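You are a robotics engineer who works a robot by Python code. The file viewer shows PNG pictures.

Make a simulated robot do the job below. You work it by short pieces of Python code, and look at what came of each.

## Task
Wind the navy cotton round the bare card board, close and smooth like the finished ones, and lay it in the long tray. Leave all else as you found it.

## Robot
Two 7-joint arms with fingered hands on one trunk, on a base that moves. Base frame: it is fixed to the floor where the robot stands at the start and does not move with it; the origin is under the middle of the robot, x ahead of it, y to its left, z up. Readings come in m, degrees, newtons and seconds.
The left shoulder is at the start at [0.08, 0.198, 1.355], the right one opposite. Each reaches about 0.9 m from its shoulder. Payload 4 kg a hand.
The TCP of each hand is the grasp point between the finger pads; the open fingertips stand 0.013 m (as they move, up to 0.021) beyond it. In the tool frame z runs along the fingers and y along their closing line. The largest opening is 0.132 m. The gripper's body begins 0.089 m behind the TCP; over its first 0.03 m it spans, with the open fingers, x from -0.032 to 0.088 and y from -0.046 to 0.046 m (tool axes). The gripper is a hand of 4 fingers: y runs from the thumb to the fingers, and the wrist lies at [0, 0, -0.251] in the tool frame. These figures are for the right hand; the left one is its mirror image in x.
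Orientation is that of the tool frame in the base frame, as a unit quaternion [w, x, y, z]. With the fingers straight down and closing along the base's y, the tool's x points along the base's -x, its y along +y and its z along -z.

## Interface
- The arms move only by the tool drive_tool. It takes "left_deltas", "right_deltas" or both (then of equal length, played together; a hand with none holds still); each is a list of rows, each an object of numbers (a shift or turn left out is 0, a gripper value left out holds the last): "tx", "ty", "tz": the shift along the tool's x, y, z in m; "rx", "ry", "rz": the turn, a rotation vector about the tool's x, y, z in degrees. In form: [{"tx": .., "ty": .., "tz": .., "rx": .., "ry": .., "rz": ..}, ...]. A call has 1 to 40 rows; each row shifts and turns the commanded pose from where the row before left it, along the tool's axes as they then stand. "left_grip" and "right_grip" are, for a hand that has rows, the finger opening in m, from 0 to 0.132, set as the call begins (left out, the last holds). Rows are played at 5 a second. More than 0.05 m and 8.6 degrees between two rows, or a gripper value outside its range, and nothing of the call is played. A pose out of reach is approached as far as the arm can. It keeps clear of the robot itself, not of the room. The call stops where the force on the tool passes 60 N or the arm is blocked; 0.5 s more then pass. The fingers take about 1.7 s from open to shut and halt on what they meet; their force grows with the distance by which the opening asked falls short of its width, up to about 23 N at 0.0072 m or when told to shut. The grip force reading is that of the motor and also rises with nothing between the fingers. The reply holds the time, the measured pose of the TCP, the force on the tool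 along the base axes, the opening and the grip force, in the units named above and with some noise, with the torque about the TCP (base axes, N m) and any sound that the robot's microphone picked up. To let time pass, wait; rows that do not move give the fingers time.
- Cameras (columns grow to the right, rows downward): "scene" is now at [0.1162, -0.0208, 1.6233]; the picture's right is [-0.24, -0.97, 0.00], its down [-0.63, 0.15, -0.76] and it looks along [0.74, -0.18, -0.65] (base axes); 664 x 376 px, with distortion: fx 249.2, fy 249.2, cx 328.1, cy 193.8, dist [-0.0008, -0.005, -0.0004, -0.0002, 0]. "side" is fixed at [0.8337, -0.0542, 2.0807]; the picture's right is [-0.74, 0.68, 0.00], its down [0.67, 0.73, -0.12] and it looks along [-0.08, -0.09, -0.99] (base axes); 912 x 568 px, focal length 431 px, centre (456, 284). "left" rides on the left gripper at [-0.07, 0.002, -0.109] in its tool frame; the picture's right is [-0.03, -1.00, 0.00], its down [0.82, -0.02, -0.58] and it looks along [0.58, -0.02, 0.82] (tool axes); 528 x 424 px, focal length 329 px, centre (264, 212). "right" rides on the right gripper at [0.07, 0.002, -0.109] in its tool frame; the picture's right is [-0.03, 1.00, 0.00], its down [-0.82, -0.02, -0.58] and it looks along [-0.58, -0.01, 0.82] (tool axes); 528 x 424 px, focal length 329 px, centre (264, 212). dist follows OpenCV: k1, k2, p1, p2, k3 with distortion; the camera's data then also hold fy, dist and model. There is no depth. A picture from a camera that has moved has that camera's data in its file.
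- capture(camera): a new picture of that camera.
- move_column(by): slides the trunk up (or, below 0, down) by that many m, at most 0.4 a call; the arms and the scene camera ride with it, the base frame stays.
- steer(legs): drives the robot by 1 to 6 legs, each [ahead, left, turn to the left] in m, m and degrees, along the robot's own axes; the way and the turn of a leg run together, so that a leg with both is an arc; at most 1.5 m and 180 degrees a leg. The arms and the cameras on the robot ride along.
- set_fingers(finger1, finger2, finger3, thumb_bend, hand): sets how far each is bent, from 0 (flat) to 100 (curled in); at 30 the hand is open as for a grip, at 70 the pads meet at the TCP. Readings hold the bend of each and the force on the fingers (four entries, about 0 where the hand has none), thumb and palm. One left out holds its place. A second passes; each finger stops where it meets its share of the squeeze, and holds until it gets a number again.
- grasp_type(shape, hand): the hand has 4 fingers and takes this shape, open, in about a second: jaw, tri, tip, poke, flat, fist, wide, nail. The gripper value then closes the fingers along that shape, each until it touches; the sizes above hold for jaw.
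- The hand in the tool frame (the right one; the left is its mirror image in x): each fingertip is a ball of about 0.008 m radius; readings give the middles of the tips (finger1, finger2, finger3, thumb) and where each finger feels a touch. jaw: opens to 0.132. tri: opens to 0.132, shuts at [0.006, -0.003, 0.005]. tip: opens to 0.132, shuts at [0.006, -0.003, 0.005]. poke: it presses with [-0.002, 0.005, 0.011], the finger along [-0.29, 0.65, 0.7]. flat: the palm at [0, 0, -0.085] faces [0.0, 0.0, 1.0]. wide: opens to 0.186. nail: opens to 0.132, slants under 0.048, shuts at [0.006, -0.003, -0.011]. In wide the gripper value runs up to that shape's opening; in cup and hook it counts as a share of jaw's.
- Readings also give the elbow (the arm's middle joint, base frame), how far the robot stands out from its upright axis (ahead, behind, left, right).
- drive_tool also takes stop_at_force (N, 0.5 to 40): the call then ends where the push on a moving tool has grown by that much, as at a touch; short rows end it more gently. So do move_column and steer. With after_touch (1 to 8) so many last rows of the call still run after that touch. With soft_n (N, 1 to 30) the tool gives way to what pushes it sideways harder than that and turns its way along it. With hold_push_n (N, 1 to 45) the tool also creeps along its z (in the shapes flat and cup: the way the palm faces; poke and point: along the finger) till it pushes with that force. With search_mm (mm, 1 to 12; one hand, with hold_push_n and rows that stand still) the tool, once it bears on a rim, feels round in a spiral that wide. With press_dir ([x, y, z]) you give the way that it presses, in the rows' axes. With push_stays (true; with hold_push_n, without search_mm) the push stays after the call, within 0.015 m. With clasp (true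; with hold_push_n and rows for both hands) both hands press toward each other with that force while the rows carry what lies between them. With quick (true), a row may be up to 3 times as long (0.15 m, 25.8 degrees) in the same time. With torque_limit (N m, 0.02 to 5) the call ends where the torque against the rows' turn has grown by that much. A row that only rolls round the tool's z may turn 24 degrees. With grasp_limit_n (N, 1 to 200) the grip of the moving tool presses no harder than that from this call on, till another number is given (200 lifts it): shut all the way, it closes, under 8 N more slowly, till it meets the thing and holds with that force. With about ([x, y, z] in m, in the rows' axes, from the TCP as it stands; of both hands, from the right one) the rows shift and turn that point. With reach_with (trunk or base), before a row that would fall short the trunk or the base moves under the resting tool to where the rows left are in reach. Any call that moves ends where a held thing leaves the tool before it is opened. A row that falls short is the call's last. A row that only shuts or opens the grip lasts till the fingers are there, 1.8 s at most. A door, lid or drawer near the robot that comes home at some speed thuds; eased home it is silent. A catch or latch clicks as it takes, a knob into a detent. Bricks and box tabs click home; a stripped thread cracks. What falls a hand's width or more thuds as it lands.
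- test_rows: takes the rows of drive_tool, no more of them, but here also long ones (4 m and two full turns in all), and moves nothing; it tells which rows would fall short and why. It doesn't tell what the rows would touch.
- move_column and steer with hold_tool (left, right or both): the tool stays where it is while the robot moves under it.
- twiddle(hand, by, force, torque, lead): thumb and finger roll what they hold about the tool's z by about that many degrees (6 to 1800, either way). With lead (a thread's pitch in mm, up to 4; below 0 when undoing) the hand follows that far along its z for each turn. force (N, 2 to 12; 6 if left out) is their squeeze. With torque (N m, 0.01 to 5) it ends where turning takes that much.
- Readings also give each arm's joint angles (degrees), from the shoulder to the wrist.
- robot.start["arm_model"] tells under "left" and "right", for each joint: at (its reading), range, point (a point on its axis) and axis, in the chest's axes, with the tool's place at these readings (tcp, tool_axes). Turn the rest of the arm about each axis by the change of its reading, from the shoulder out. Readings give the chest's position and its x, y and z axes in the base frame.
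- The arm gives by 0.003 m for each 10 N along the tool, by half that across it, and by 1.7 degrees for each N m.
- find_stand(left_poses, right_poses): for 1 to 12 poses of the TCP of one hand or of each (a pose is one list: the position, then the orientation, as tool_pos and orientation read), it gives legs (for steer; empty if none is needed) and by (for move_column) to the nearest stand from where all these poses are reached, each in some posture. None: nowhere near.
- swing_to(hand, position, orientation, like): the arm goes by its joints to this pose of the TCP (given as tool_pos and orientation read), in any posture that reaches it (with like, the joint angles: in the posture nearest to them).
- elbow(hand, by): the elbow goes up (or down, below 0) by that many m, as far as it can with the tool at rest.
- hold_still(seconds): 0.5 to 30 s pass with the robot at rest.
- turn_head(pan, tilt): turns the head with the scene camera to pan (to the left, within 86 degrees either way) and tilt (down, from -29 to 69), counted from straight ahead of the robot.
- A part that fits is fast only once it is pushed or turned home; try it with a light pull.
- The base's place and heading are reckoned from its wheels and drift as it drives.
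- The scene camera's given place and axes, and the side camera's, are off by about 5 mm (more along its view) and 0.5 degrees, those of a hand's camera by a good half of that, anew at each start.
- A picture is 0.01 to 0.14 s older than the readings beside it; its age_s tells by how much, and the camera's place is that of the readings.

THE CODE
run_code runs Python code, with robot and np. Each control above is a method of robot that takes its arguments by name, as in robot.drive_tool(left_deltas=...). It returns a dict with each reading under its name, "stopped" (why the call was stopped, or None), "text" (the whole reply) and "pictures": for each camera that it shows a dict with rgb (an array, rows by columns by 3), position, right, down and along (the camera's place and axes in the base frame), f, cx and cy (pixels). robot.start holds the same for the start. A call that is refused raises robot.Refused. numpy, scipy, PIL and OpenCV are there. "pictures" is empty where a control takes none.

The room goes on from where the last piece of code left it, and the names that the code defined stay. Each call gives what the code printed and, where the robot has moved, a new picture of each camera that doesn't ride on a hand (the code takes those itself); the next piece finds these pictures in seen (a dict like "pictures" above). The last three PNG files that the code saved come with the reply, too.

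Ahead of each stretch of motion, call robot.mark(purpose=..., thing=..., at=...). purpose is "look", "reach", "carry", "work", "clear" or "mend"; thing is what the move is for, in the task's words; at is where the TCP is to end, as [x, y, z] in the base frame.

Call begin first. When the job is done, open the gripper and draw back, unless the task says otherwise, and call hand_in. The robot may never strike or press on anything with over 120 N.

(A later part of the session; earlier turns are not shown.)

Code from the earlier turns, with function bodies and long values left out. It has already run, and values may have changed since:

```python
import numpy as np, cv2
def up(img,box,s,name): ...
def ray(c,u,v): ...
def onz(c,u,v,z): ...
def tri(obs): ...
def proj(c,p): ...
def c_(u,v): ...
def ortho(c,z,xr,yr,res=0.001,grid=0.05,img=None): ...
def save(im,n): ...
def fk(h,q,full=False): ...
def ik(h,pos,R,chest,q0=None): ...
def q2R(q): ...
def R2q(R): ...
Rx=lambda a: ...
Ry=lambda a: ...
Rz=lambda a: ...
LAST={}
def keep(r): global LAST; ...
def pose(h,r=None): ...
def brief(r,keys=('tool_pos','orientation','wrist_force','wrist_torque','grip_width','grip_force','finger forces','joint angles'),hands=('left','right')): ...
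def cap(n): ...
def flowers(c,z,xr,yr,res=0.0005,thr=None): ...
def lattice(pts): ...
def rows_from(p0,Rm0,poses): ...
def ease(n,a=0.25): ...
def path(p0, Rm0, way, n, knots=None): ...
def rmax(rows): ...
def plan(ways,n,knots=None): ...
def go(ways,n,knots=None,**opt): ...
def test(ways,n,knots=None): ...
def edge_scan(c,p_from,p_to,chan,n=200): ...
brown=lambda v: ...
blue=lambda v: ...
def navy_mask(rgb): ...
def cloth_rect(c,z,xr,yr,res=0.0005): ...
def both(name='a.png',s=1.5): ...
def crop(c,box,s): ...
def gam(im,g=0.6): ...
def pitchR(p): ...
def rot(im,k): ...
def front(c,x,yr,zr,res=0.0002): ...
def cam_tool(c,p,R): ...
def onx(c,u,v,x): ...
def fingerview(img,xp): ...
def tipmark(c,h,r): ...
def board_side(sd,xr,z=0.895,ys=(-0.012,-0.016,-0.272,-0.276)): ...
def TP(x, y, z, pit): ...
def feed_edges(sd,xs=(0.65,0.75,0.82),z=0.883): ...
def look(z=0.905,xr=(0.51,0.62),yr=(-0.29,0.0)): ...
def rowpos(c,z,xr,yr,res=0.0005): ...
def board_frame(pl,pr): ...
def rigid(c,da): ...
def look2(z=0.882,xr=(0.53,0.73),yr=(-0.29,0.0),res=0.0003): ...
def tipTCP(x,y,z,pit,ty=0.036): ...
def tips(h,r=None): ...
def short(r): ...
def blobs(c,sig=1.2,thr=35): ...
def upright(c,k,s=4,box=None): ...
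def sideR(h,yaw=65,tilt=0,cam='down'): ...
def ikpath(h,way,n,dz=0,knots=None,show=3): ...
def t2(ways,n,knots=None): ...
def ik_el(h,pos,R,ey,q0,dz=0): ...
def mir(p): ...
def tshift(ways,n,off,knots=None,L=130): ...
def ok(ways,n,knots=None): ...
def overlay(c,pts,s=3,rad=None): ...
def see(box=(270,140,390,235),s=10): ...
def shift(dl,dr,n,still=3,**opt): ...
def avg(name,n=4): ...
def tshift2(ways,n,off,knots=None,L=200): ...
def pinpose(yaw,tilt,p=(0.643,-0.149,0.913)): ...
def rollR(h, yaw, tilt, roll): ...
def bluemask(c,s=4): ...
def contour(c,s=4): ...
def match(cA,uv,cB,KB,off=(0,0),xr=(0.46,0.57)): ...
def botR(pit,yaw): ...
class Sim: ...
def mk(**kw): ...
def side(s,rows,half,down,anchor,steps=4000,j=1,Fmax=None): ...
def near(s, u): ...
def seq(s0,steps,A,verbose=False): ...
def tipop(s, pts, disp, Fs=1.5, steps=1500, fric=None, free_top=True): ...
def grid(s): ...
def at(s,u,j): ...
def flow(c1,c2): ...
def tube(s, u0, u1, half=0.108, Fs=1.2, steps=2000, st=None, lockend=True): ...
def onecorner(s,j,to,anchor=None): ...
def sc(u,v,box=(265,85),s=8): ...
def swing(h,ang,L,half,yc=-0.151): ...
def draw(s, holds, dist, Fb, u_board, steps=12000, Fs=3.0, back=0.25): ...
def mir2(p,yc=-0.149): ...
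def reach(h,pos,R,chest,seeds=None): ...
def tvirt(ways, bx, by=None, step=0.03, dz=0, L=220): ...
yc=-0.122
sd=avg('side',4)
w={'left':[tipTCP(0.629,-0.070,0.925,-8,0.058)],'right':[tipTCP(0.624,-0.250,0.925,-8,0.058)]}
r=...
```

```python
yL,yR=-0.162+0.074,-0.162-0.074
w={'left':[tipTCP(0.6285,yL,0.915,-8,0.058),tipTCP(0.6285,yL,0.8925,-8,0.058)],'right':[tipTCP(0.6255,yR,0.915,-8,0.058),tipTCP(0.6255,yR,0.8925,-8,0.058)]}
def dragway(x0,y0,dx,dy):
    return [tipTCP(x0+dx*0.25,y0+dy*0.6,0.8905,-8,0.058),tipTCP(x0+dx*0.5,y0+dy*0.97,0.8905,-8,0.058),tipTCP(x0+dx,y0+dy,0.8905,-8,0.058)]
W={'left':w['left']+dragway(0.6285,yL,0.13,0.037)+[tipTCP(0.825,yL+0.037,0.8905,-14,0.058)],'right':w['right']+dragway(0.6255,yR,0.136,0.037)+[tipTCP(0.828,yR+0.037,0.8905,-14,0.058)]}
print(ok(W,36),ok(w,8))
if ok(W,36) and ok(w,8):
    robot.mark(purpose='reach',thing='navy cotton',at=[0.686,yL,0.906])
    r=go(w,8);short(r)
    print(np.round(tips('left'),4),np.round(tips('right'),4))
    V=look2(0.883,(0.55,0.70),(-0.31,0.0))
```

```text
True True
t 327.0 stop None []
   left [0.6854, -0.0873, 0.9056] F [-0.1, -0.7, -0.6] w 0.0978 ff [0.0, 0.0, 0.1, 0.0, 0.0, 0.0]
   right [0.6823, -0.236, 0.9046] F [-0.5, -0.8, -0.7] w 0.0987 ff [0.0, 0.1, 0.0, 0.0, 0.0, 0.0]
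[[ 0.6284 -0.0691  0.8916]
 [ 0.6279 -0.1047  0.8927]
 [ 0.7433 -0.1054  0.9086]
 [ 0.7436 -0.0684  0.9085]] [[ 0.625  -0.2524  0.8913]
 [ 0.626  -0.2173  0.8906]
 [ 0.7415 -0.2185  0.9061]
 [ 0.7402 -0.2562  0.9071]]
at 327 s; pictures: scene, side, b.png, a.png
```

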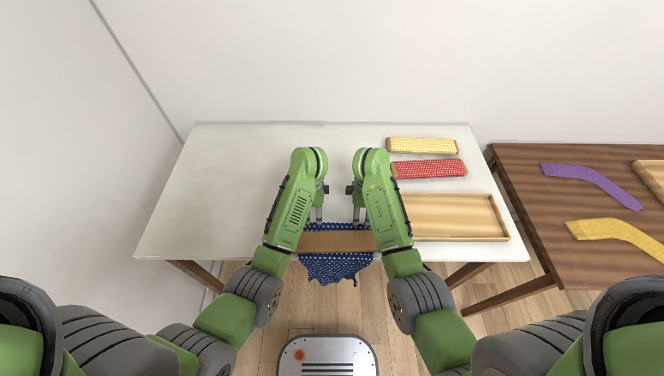

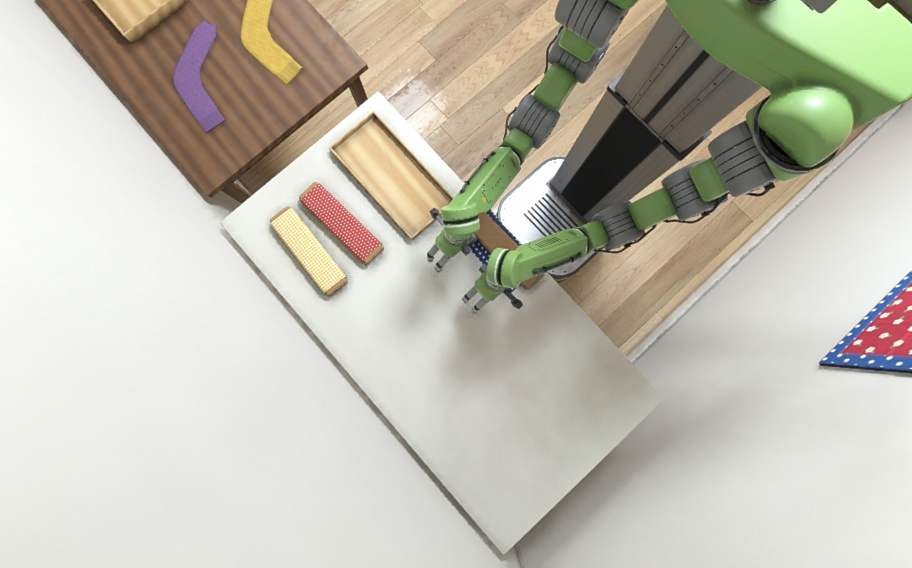

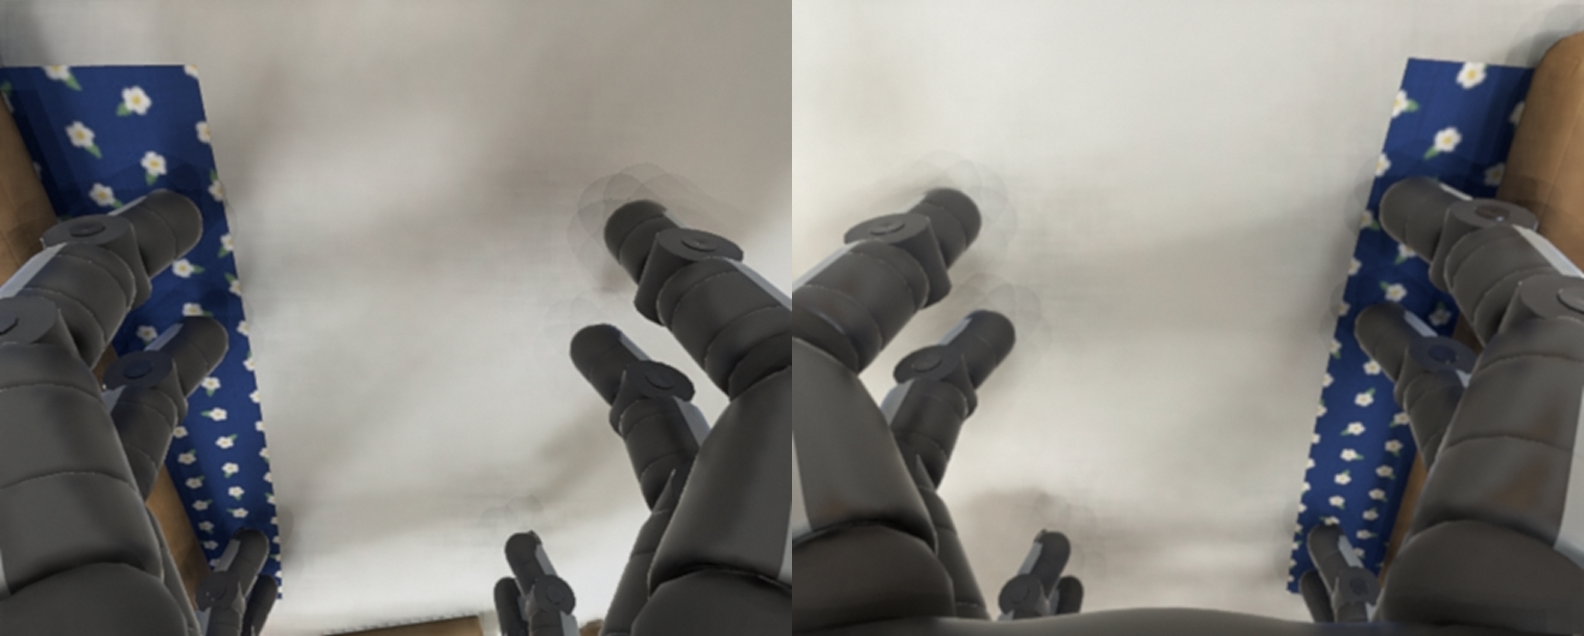

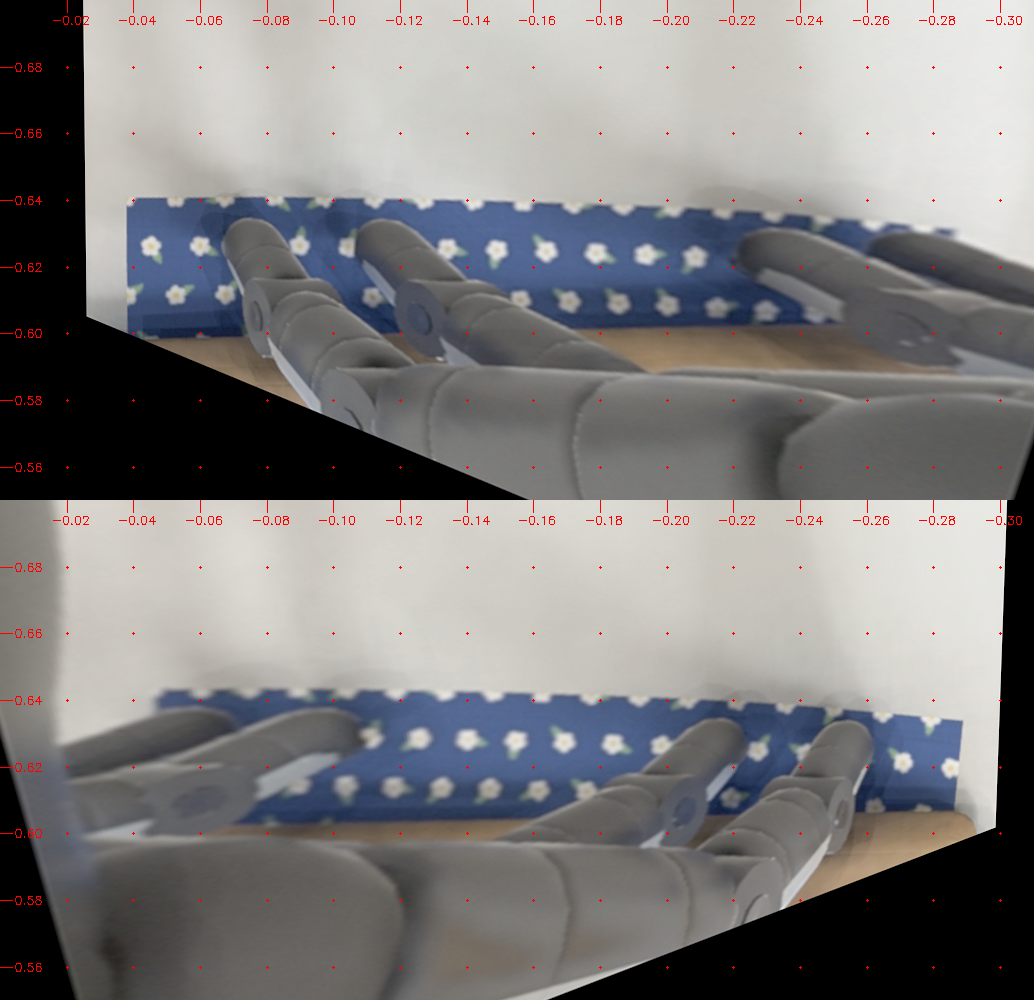

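```python
def drag(dl,dr,n,still=4,push=2.5,mid=None,pit=None):
    kw={}
    for h,d in (('left',dl),('right',dr)):
        p0,R0=pose(h);d=np.array(d,float)
        way=[]
        for fx,fy in (mid or [])+[(1,1)]:
            R=R0 if pit is None else Ry(pit*fx)@R0
            tip0=p0+R0@np.array([0,0.057,0.005])
            way.append((tip0+np.array([d[0]*fx,d[1]*fy,0])-R@np.array([0,0.057,0.005]),R))
        kw[h+'_deltas']=[{}]*still+rows_from(p0,R0,path(p0,R0,way,n))
    pd=pose('right')[1].T@np.array([0,0,-1.0])
    return keep(robot.drive_tool(**kw,hold_push_n=push,press_dir=[float(v) for v in pd]))
robot.mark(purpose='work',thing='navy cotton',at=[0.815,-0.05,0.904])
r=drag((0.130,0.037),(0.135,0.037),30,still=5,mid=[(0.2,0.33),(0.45,0.72),(0.75,0.97)]);short(r)
print(np.round(tips('left'),4),np.round(tips('right'),4))
V=look2(0.883,(0.66,0.81),(-0.28,0.03))
V['s']=cap('scene');save(gam(crop(V['s'],(260,190,400,290),9)),'c.png')
```

```text
t 334.3 stop None []
   left [0.8156, -0.0513, 0.9017] F [-0.8, -0.1, 2.8] w 0.0998 ff [0.0, 0.0, 0.0, 0.0, 0.1, 0.0]
   right [0.8167, -0.1975, 0.9021] F [-0.4, -0.4, 2.7] w 0.1 ff [0.0, 0.0, 0.0, 0.0, 0.0, 0.0]
[[ 0.7589 -0.033   0.8886]
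 [ 0.758  -0.0686  0.8891]
 [ 0.8735 -0.0695  0.9043]
 [ 0.8738 -0.0325  0.9042]] [[ 0.7594 -0.2143  0.8897]
 [ 0.7596 -0.1784  0.8898]
 [ 0.8758 -0.1798  0.9035]
 [ 0.8746 -0.2175  0.9043]]
at 336 s; pictures: scene, side, b.png, a.png, c.png
```

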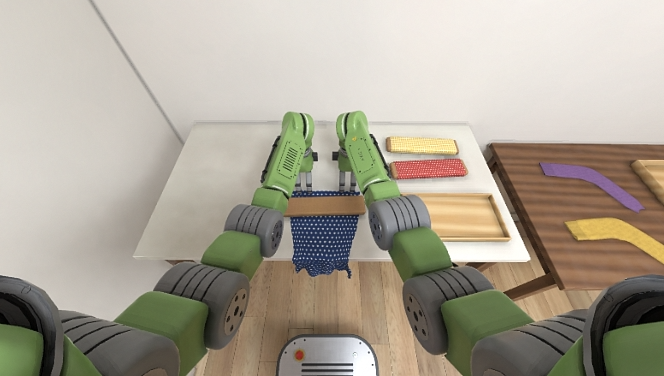

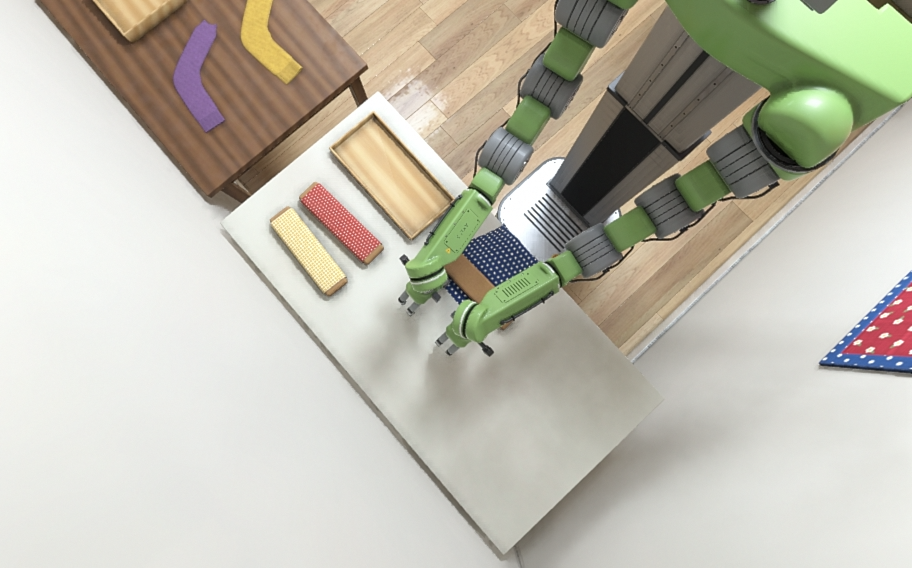

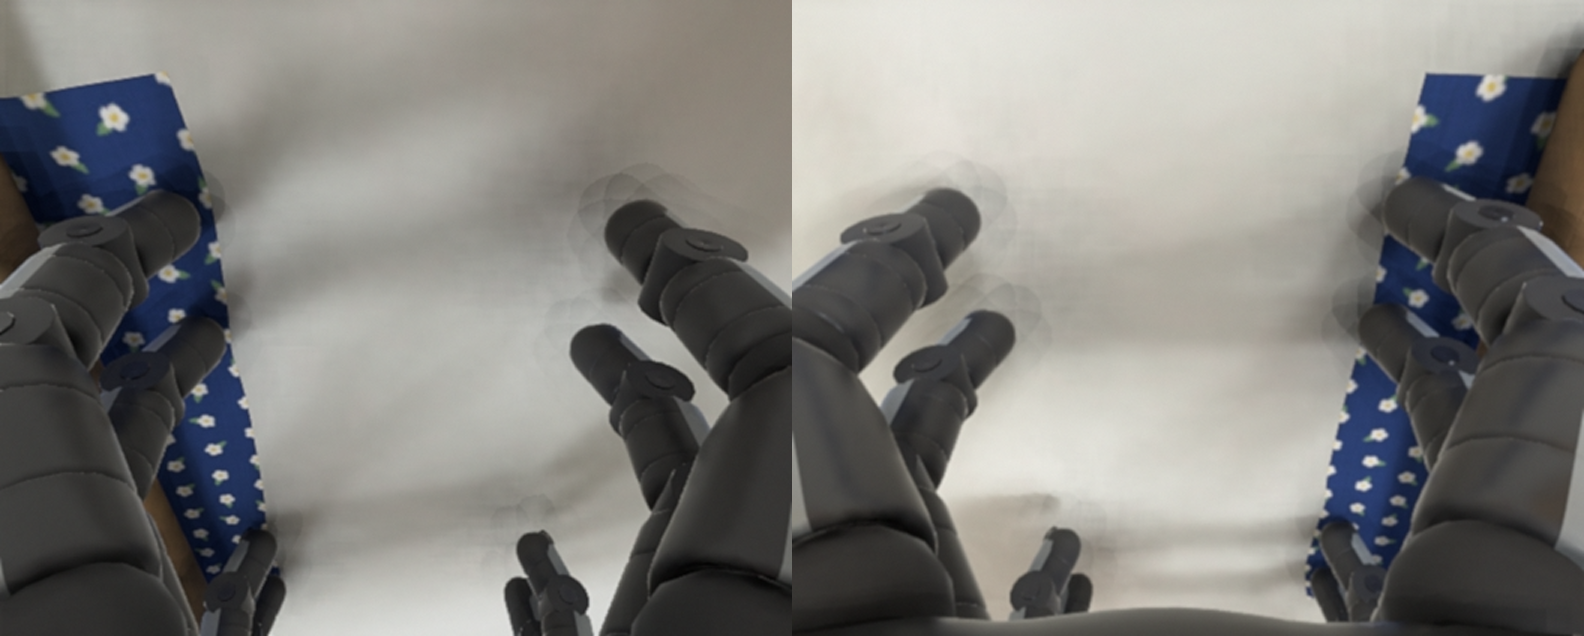

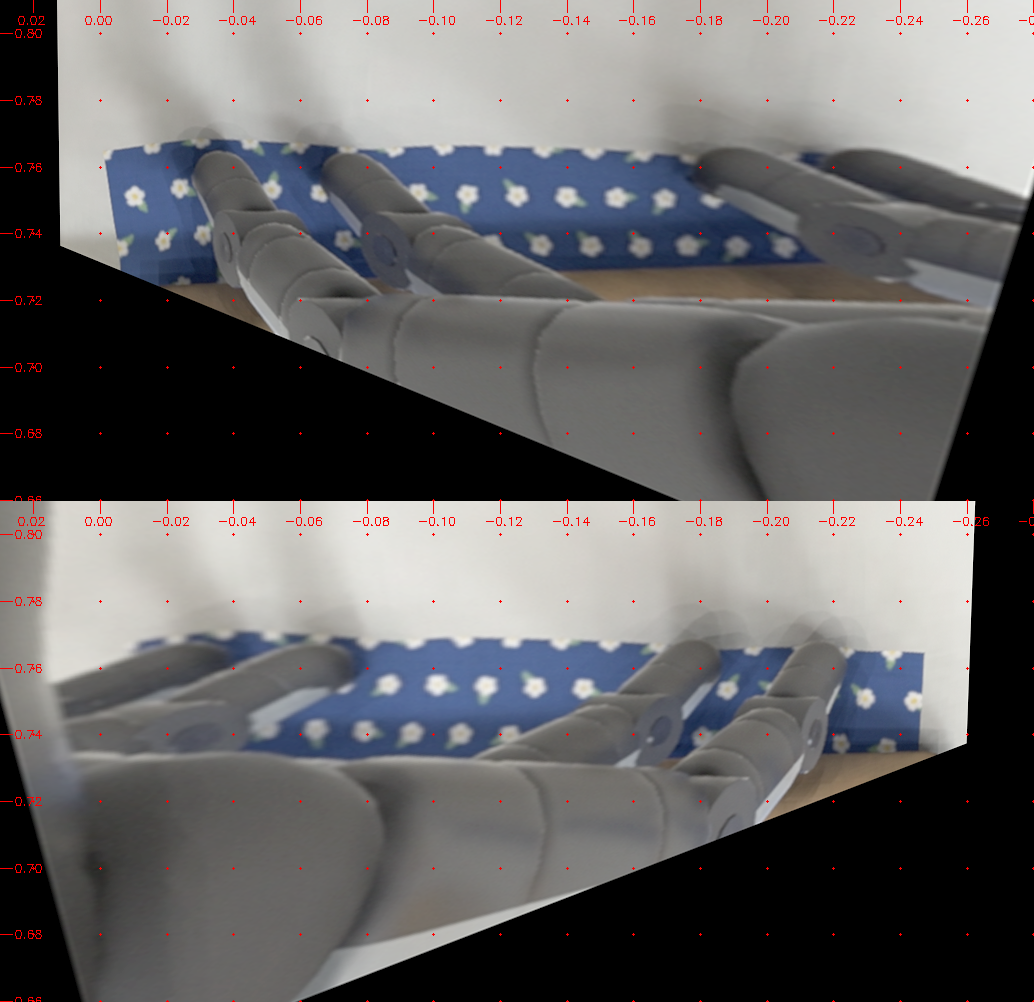

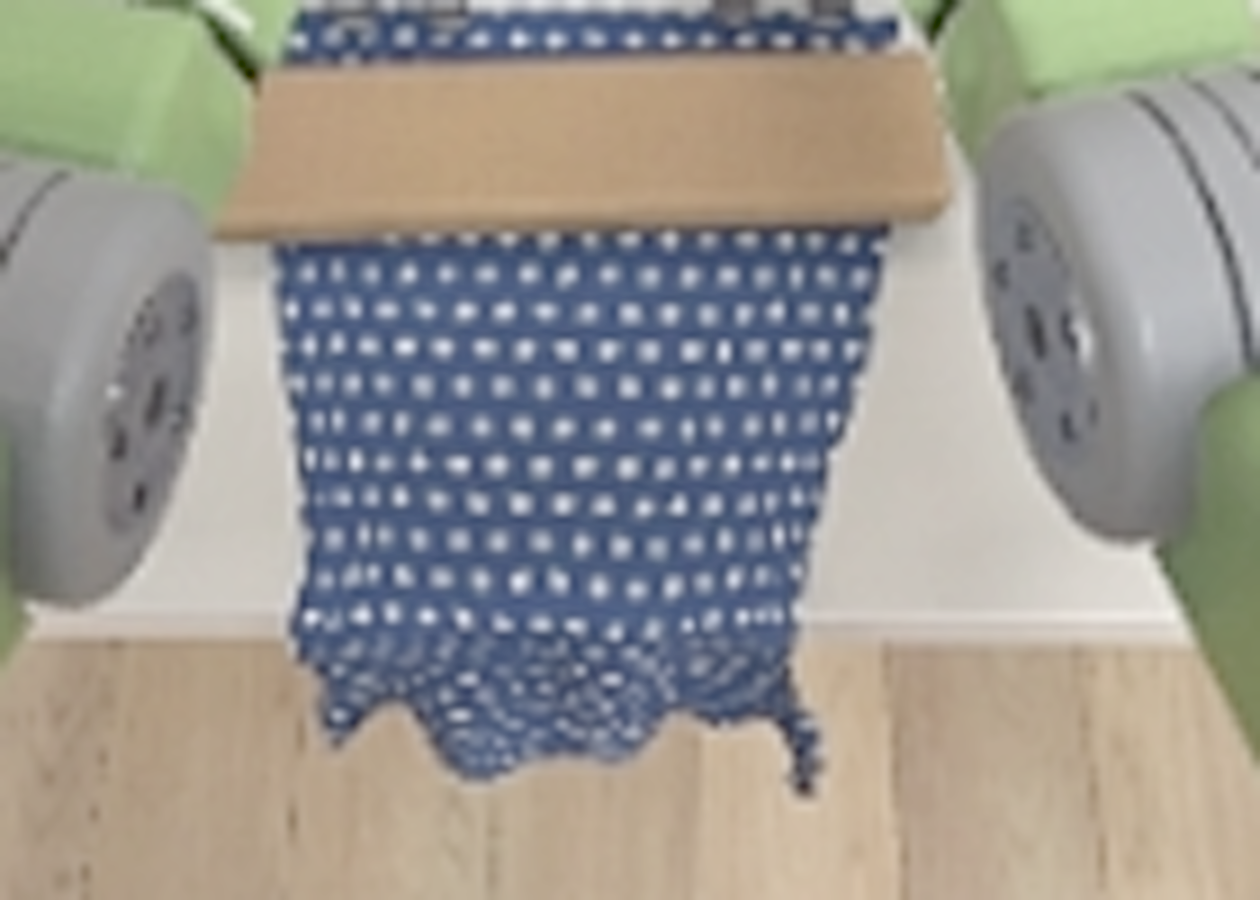

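```python
w={'left':[tipTCP(0.823,-0.051,0.889,-14,0.057)],'right':[tipTCP(0.825,-0.197,0.889,-14,0.057)]}
if ok(w,14):
    robot.mark(purpose='work',thing='navy cotton',at=[0.878,-0.05,0.908])
    r=drag((0.064,0.0),(0.065,0.0),15,still=2,pit=-6,push=2.8);short(r)
    print(np.round(tips('left'),4),np.round(tips('right'),4))
    V=look2(0.883,(0.72,0.87),(-0.28,0.03))
    V['s']=avg('scene');V['d']=avg('side');save(gam(crop(V['s'],(260,175,400,275),9)),'c.png')
    save(gam(ortho(V['s'],0.883,(0.46,0.86),(-0.30,0.05),res=0.0004,grid=0.02)),'b.png')
```

```text
t 339.8 stop None []
   left [0.8785, -0.0514, 0.9074] F [-0.3, -0.1, 2.8] w 0.0991 ff [0.1, 0.0, 0.0, 0.0, 0.1, 0.1]
   right [0.8804, -0.1988, 0.9068] F [-0.3, 2.0, 4.4] w 0.1005 ff [0.1, 0.1, 0.1, 0.0, 0.0, 0.1]
[[ 0.8233 -0.0332  0.8887]
 [ 0.8225 -0.0688  0.8891]
 [ 0.9358 -0.0695  0.9158]
 [ 0.9361 -0.0325  0.9158]] [[ 0.8246 -0.2153  0.8884]
 [ 0.825  -0.1794  0.8886]
 [ 0.9391 -0.1814  0.9143]
 [ 0.9377 -0.2191  0.9151]]
at 340 s; pictures: scene, side, a.png, c.png, b.png
```

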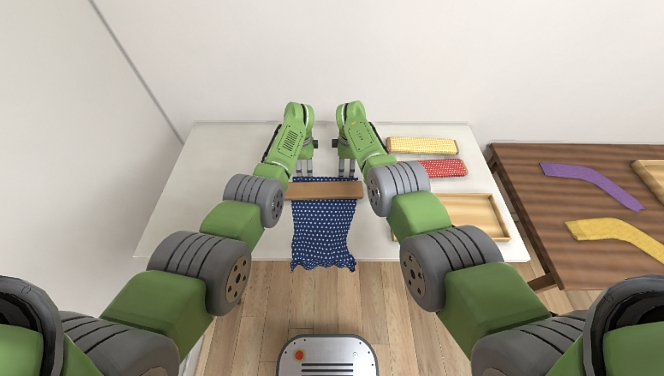

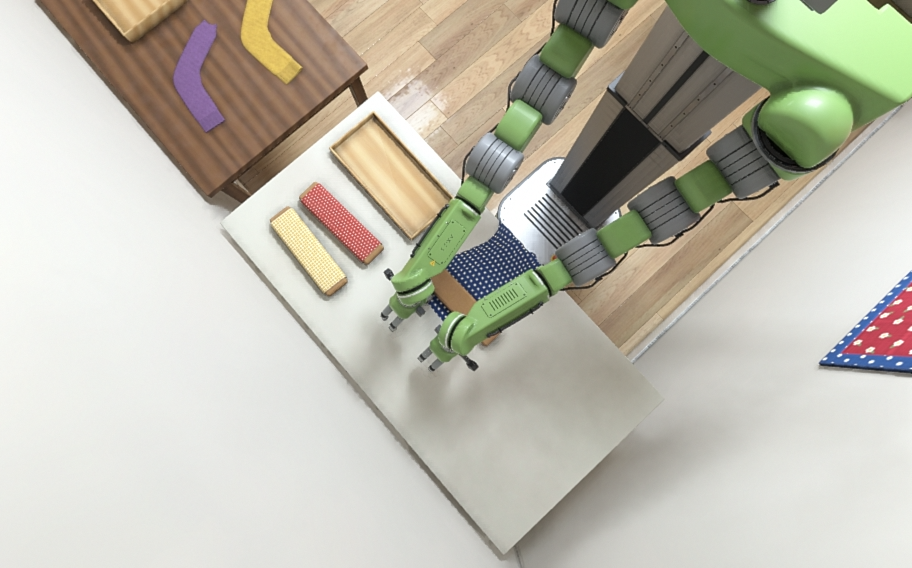

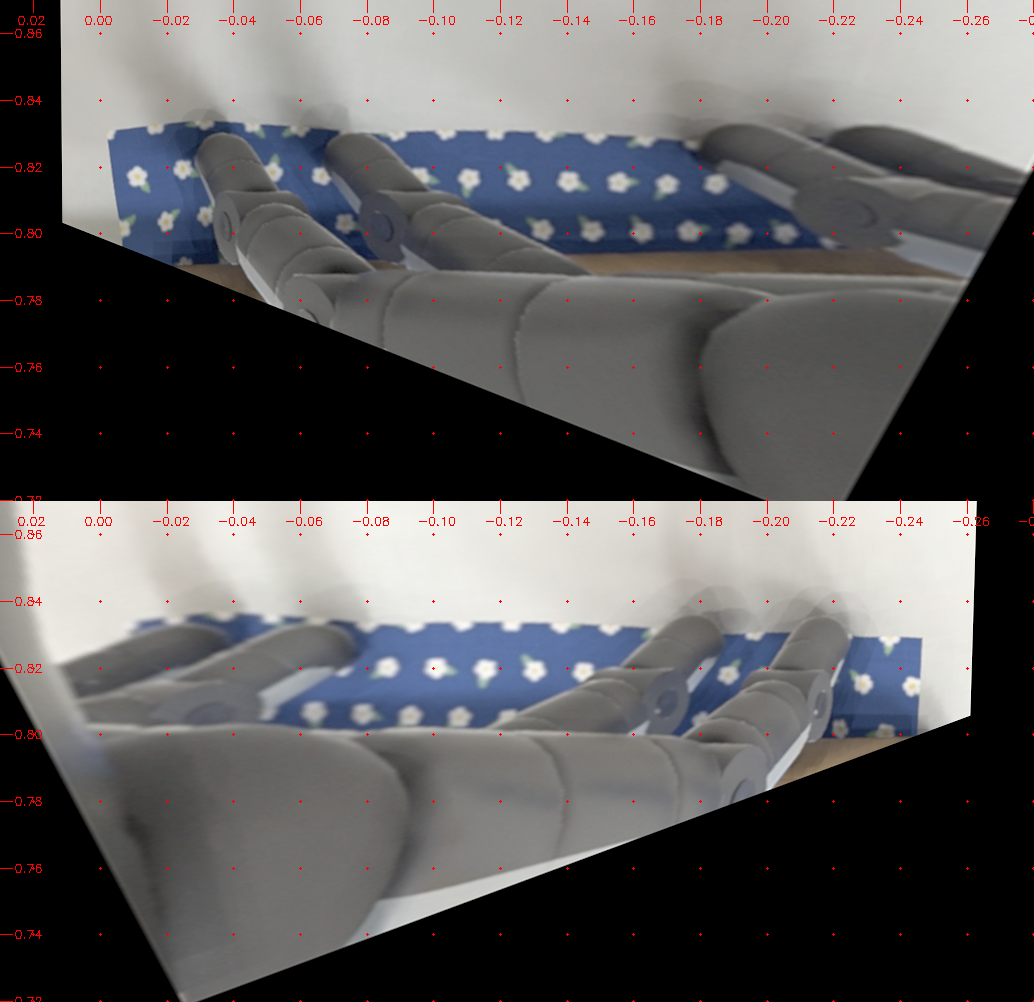

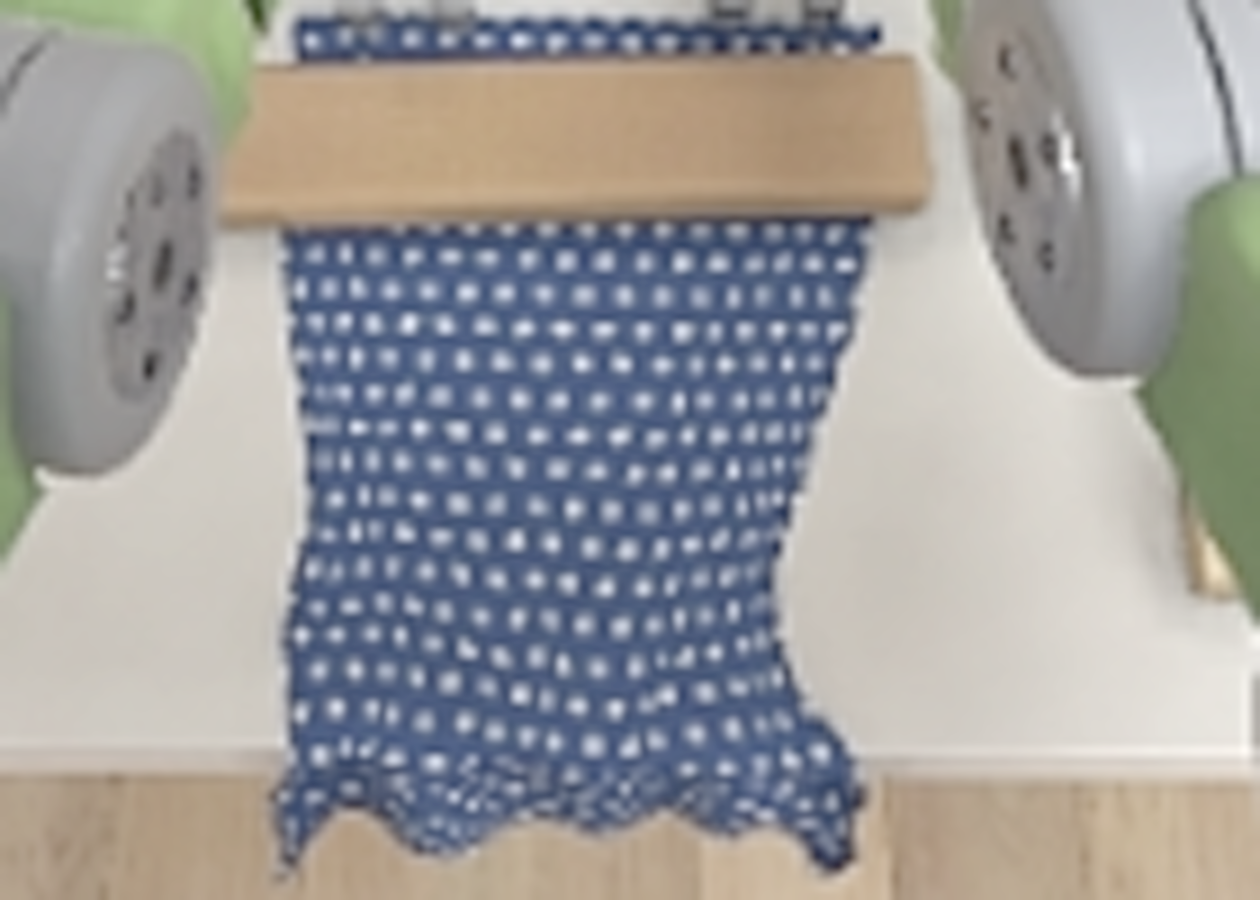

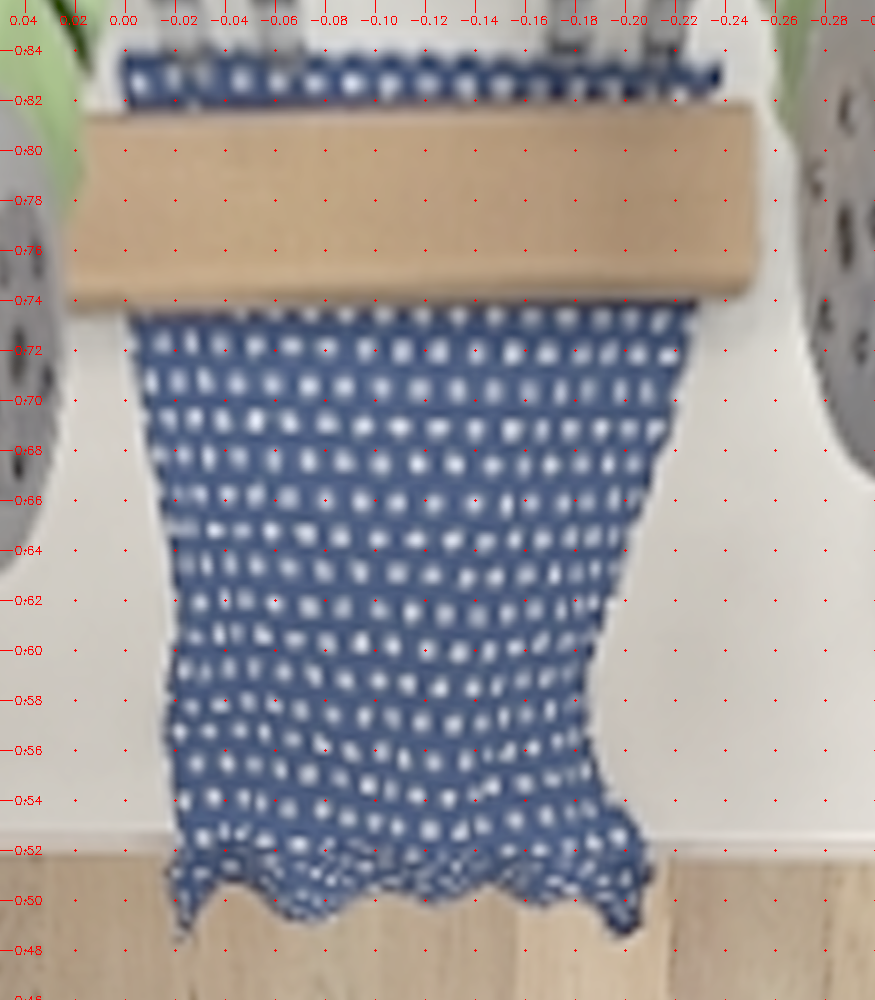

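```python
bc=np.array([0.7615,-0.119]);psi=1.4
def endpose(c,psi,s,z,off=0.148,pit=0):
    return (np.array([c[0],c[1],z])+Rz(psi)@np.array([0,s*off,0]),Rz(psi)@pitchR(pit))
w={}
for h,s in (('left',1),('right',-1)):
    p,R=pose(h)
    w[h]=[(p+[0.001,0,0.022],R),(p+[-0.02,s*0.015,0.042],pitchR(-10)),endpose(bc,psi,s,0.937)]
if ok(w,16):
    robot.mark(purpose='reach',thing='card board',at=[0.758,0.029,0.899])
    r=go(w,16,left_grip=0.09,right_grip=0.09);short(r)
    V=look(0.904,(0.70,0.83),(-0.29,0.05))
```

```text
t 343.8 stop None []
   left [0.7572, 0.0281, 0.9361] F [-0.6, 0.4, 0.6] w 0.0896 ff [0.1, 0.0, 0.0, 0.0, 0.0, 0.1]
   right [0.7654, -0.2681, 0.9356] F [-0.3, -0.4, -1.0] w 0.0857 ff [0.1, 0.0, 0.0, 0.0, 0.0, 0.0]
at 344 s; pictures: scene, side, b.png, a.png, c.png
```

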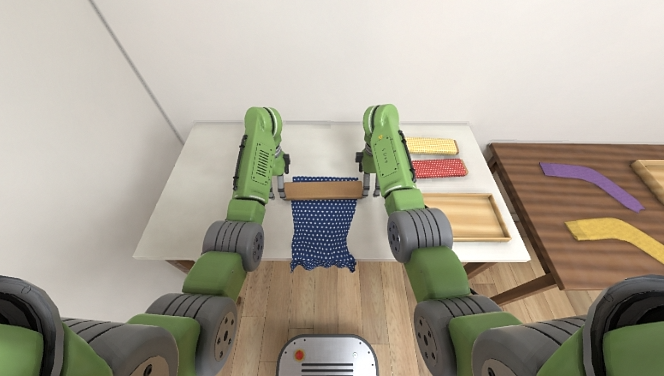

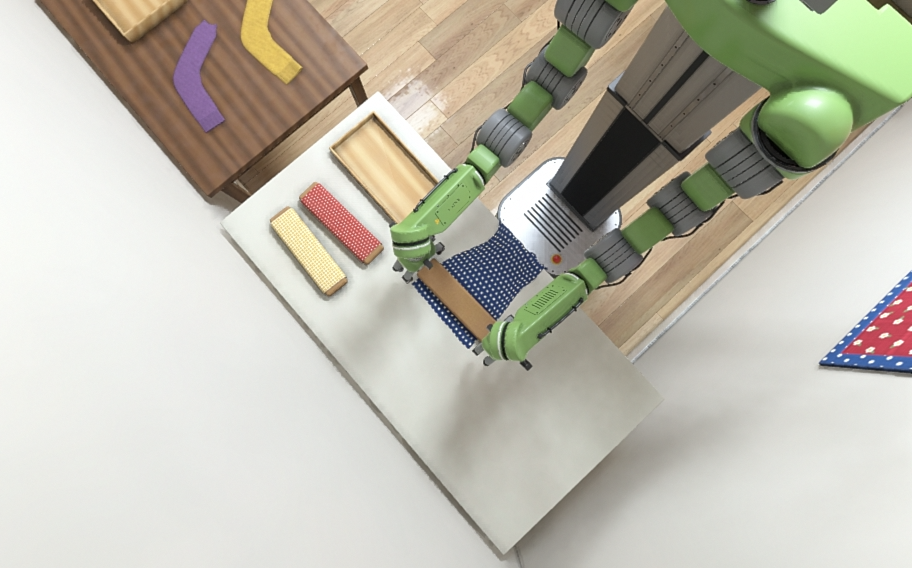

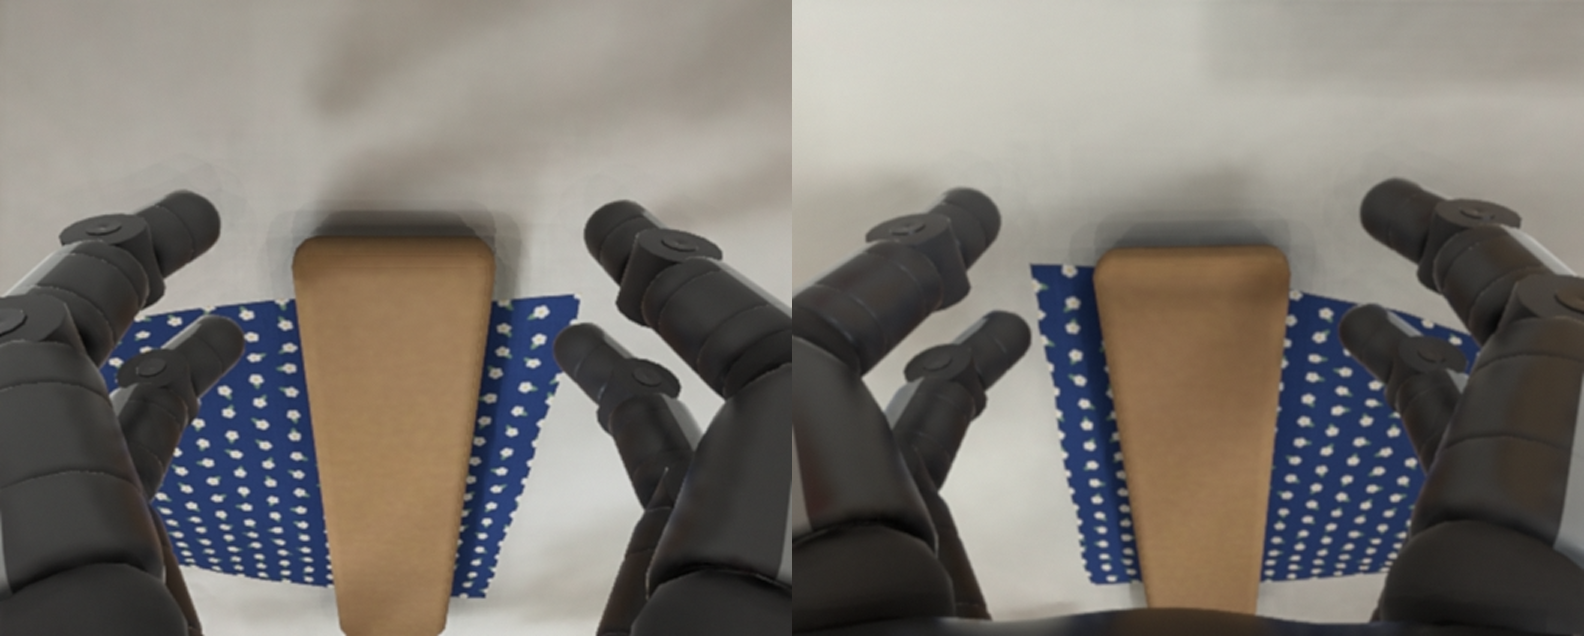

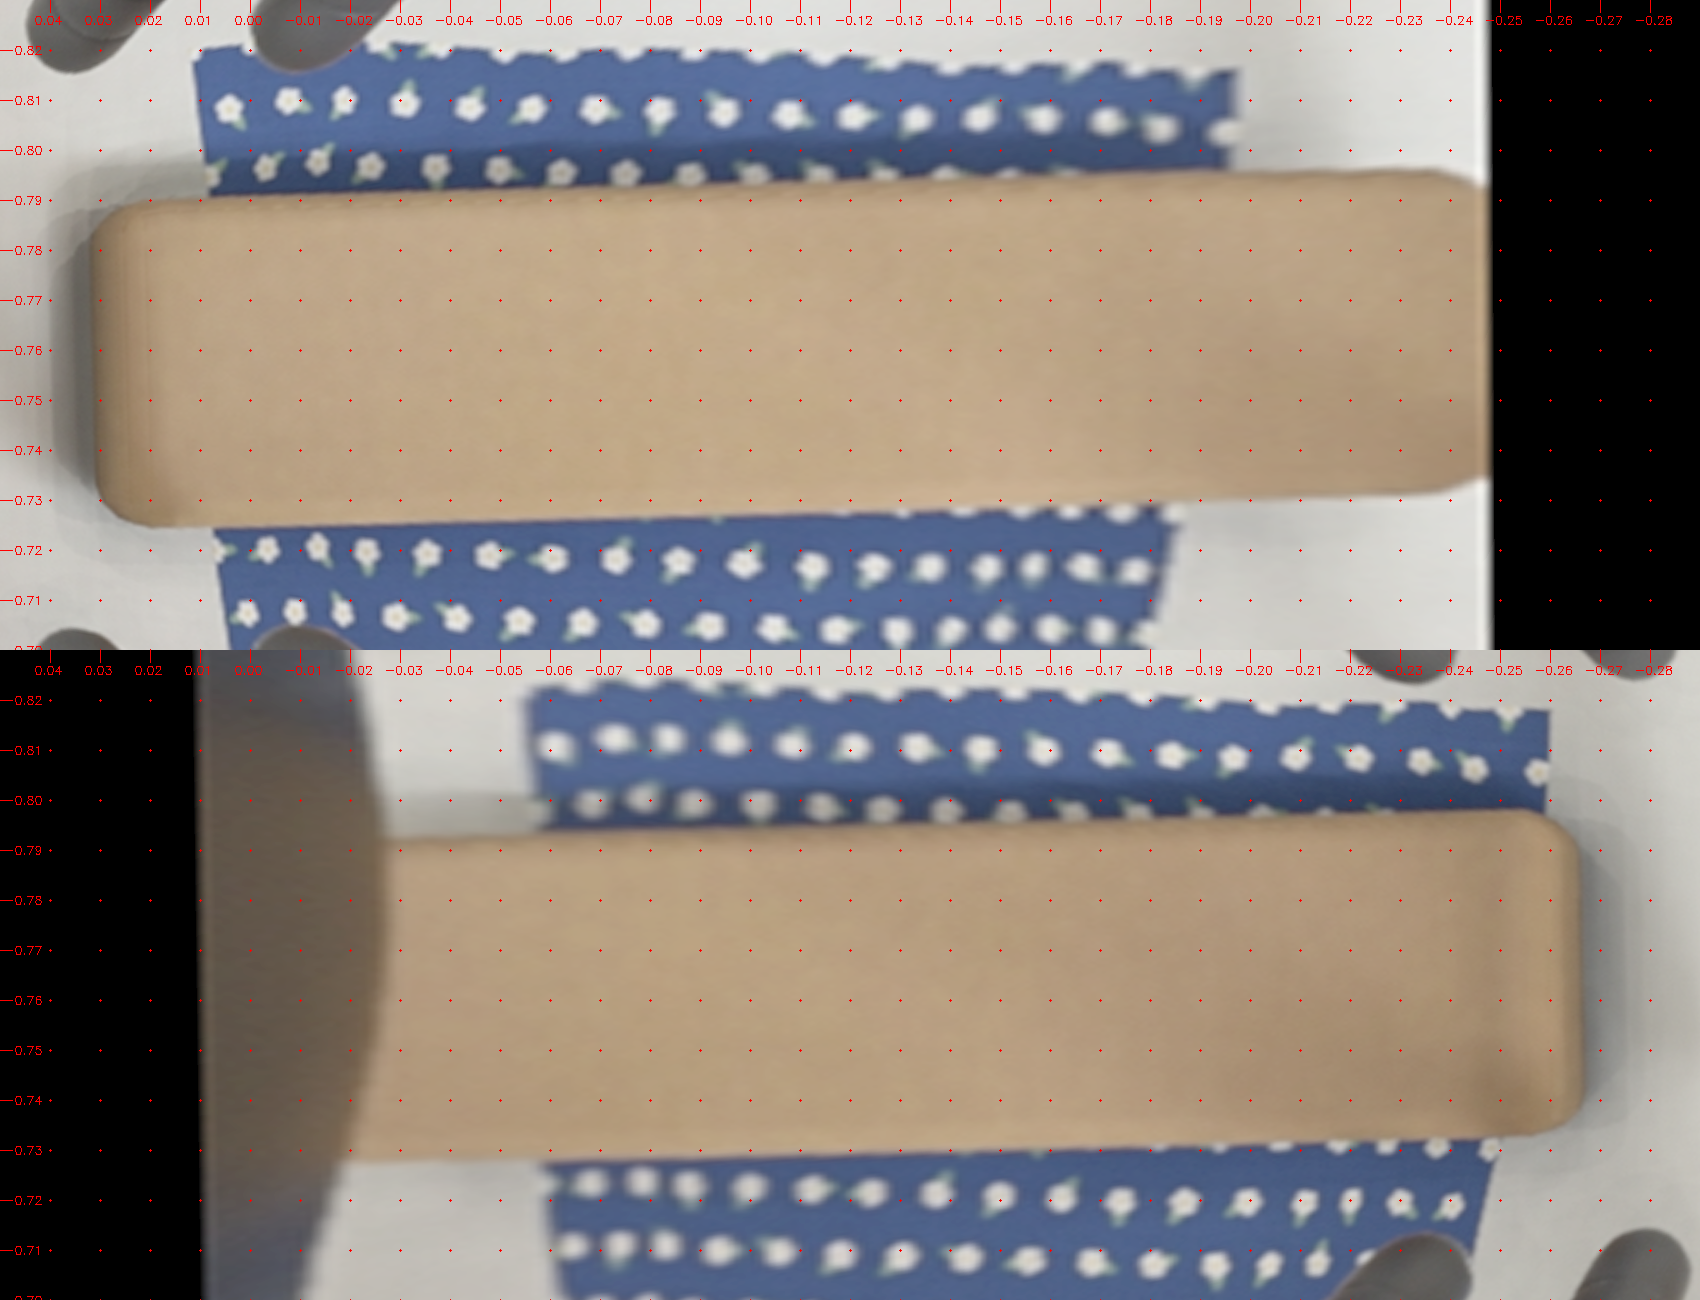

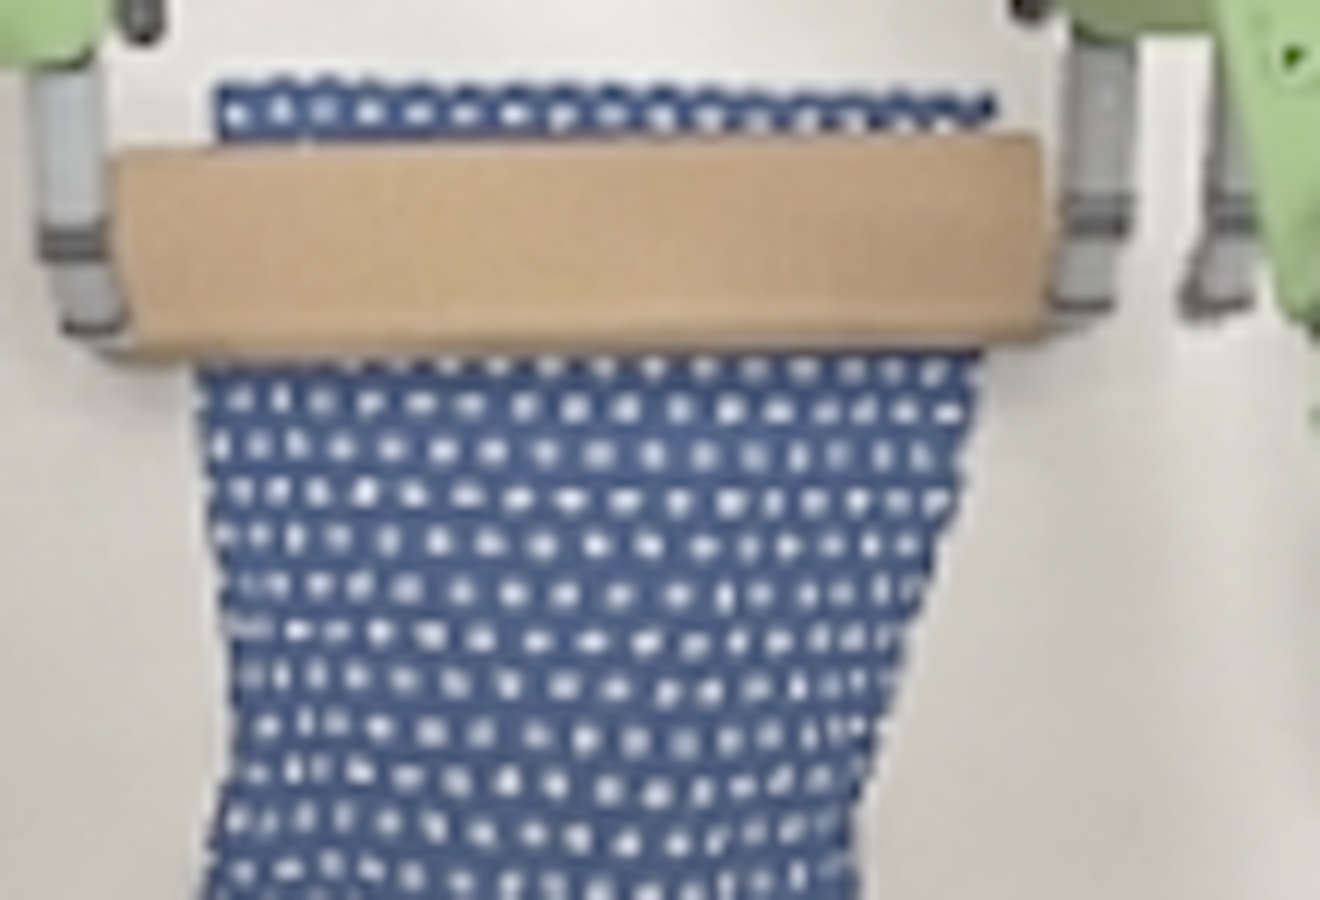

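```python
bc=np.array([0.7612,-0.117]);psi=1.7
w={h:[endpose(bc,psi,s,0.8995)] for h,s in (('left',1),('right',-1))}
if ok(w,7):
    r=go(w,7);short(r)
    r=keep(robot.drive_tool(left_deltas=[{}]*3,right_deltas=[{}]*3,left_grip=0.061,right_grip=0.061));short(r)
    V=both('b.png')
    print(np.round(tips('left'),4),np.round(tips('right'),4))
```

```text
t 346.5 stop None []
   left [0.7558, 0.0323, 0.9002] F [0.3, -0.7, -0.1] w 0.0896 ff [0.0, 0.0, 0.0, 0.0, 0.1, 0.0]
   right [0.7643, -0.264, 0.9011] F [0.8, -0.3, -0.2] w 0.0857 ff [0.0, 0.1, 0.1, 0.0, 0.0, 0.0]
t 348.8 stop None []
   left [0.756, 0.0323, 0.9003] F [-0.3, 0.5, 0.9] w 0.0627 ff [0.0, 3.7, 3.8, 0.1, 0.0, 0.0]
   right [0.7645, -0.264, 0.9012] F [-0.1, -0.1, 1.0] w 0.0621 ff [0.0, 4.4, 4.6, 0.0, 0.0, 0.0]
[[0.718  0.0496 0.8951]
 [0.7157 0.0135 0.8942]
 [0.7982 0.0155 0.8943]
 [0.7938 0.0522 0.8953]] [[ 0.7263 -0.283   0.8956]
 [ 0.7232 -0.2465  0.8959]
 [ 0.8049 -0.2457  0.8954]
 [ 0.8025 -0.2831  0.8959]]
at 349 s; pictures: scene, side, b.png
```

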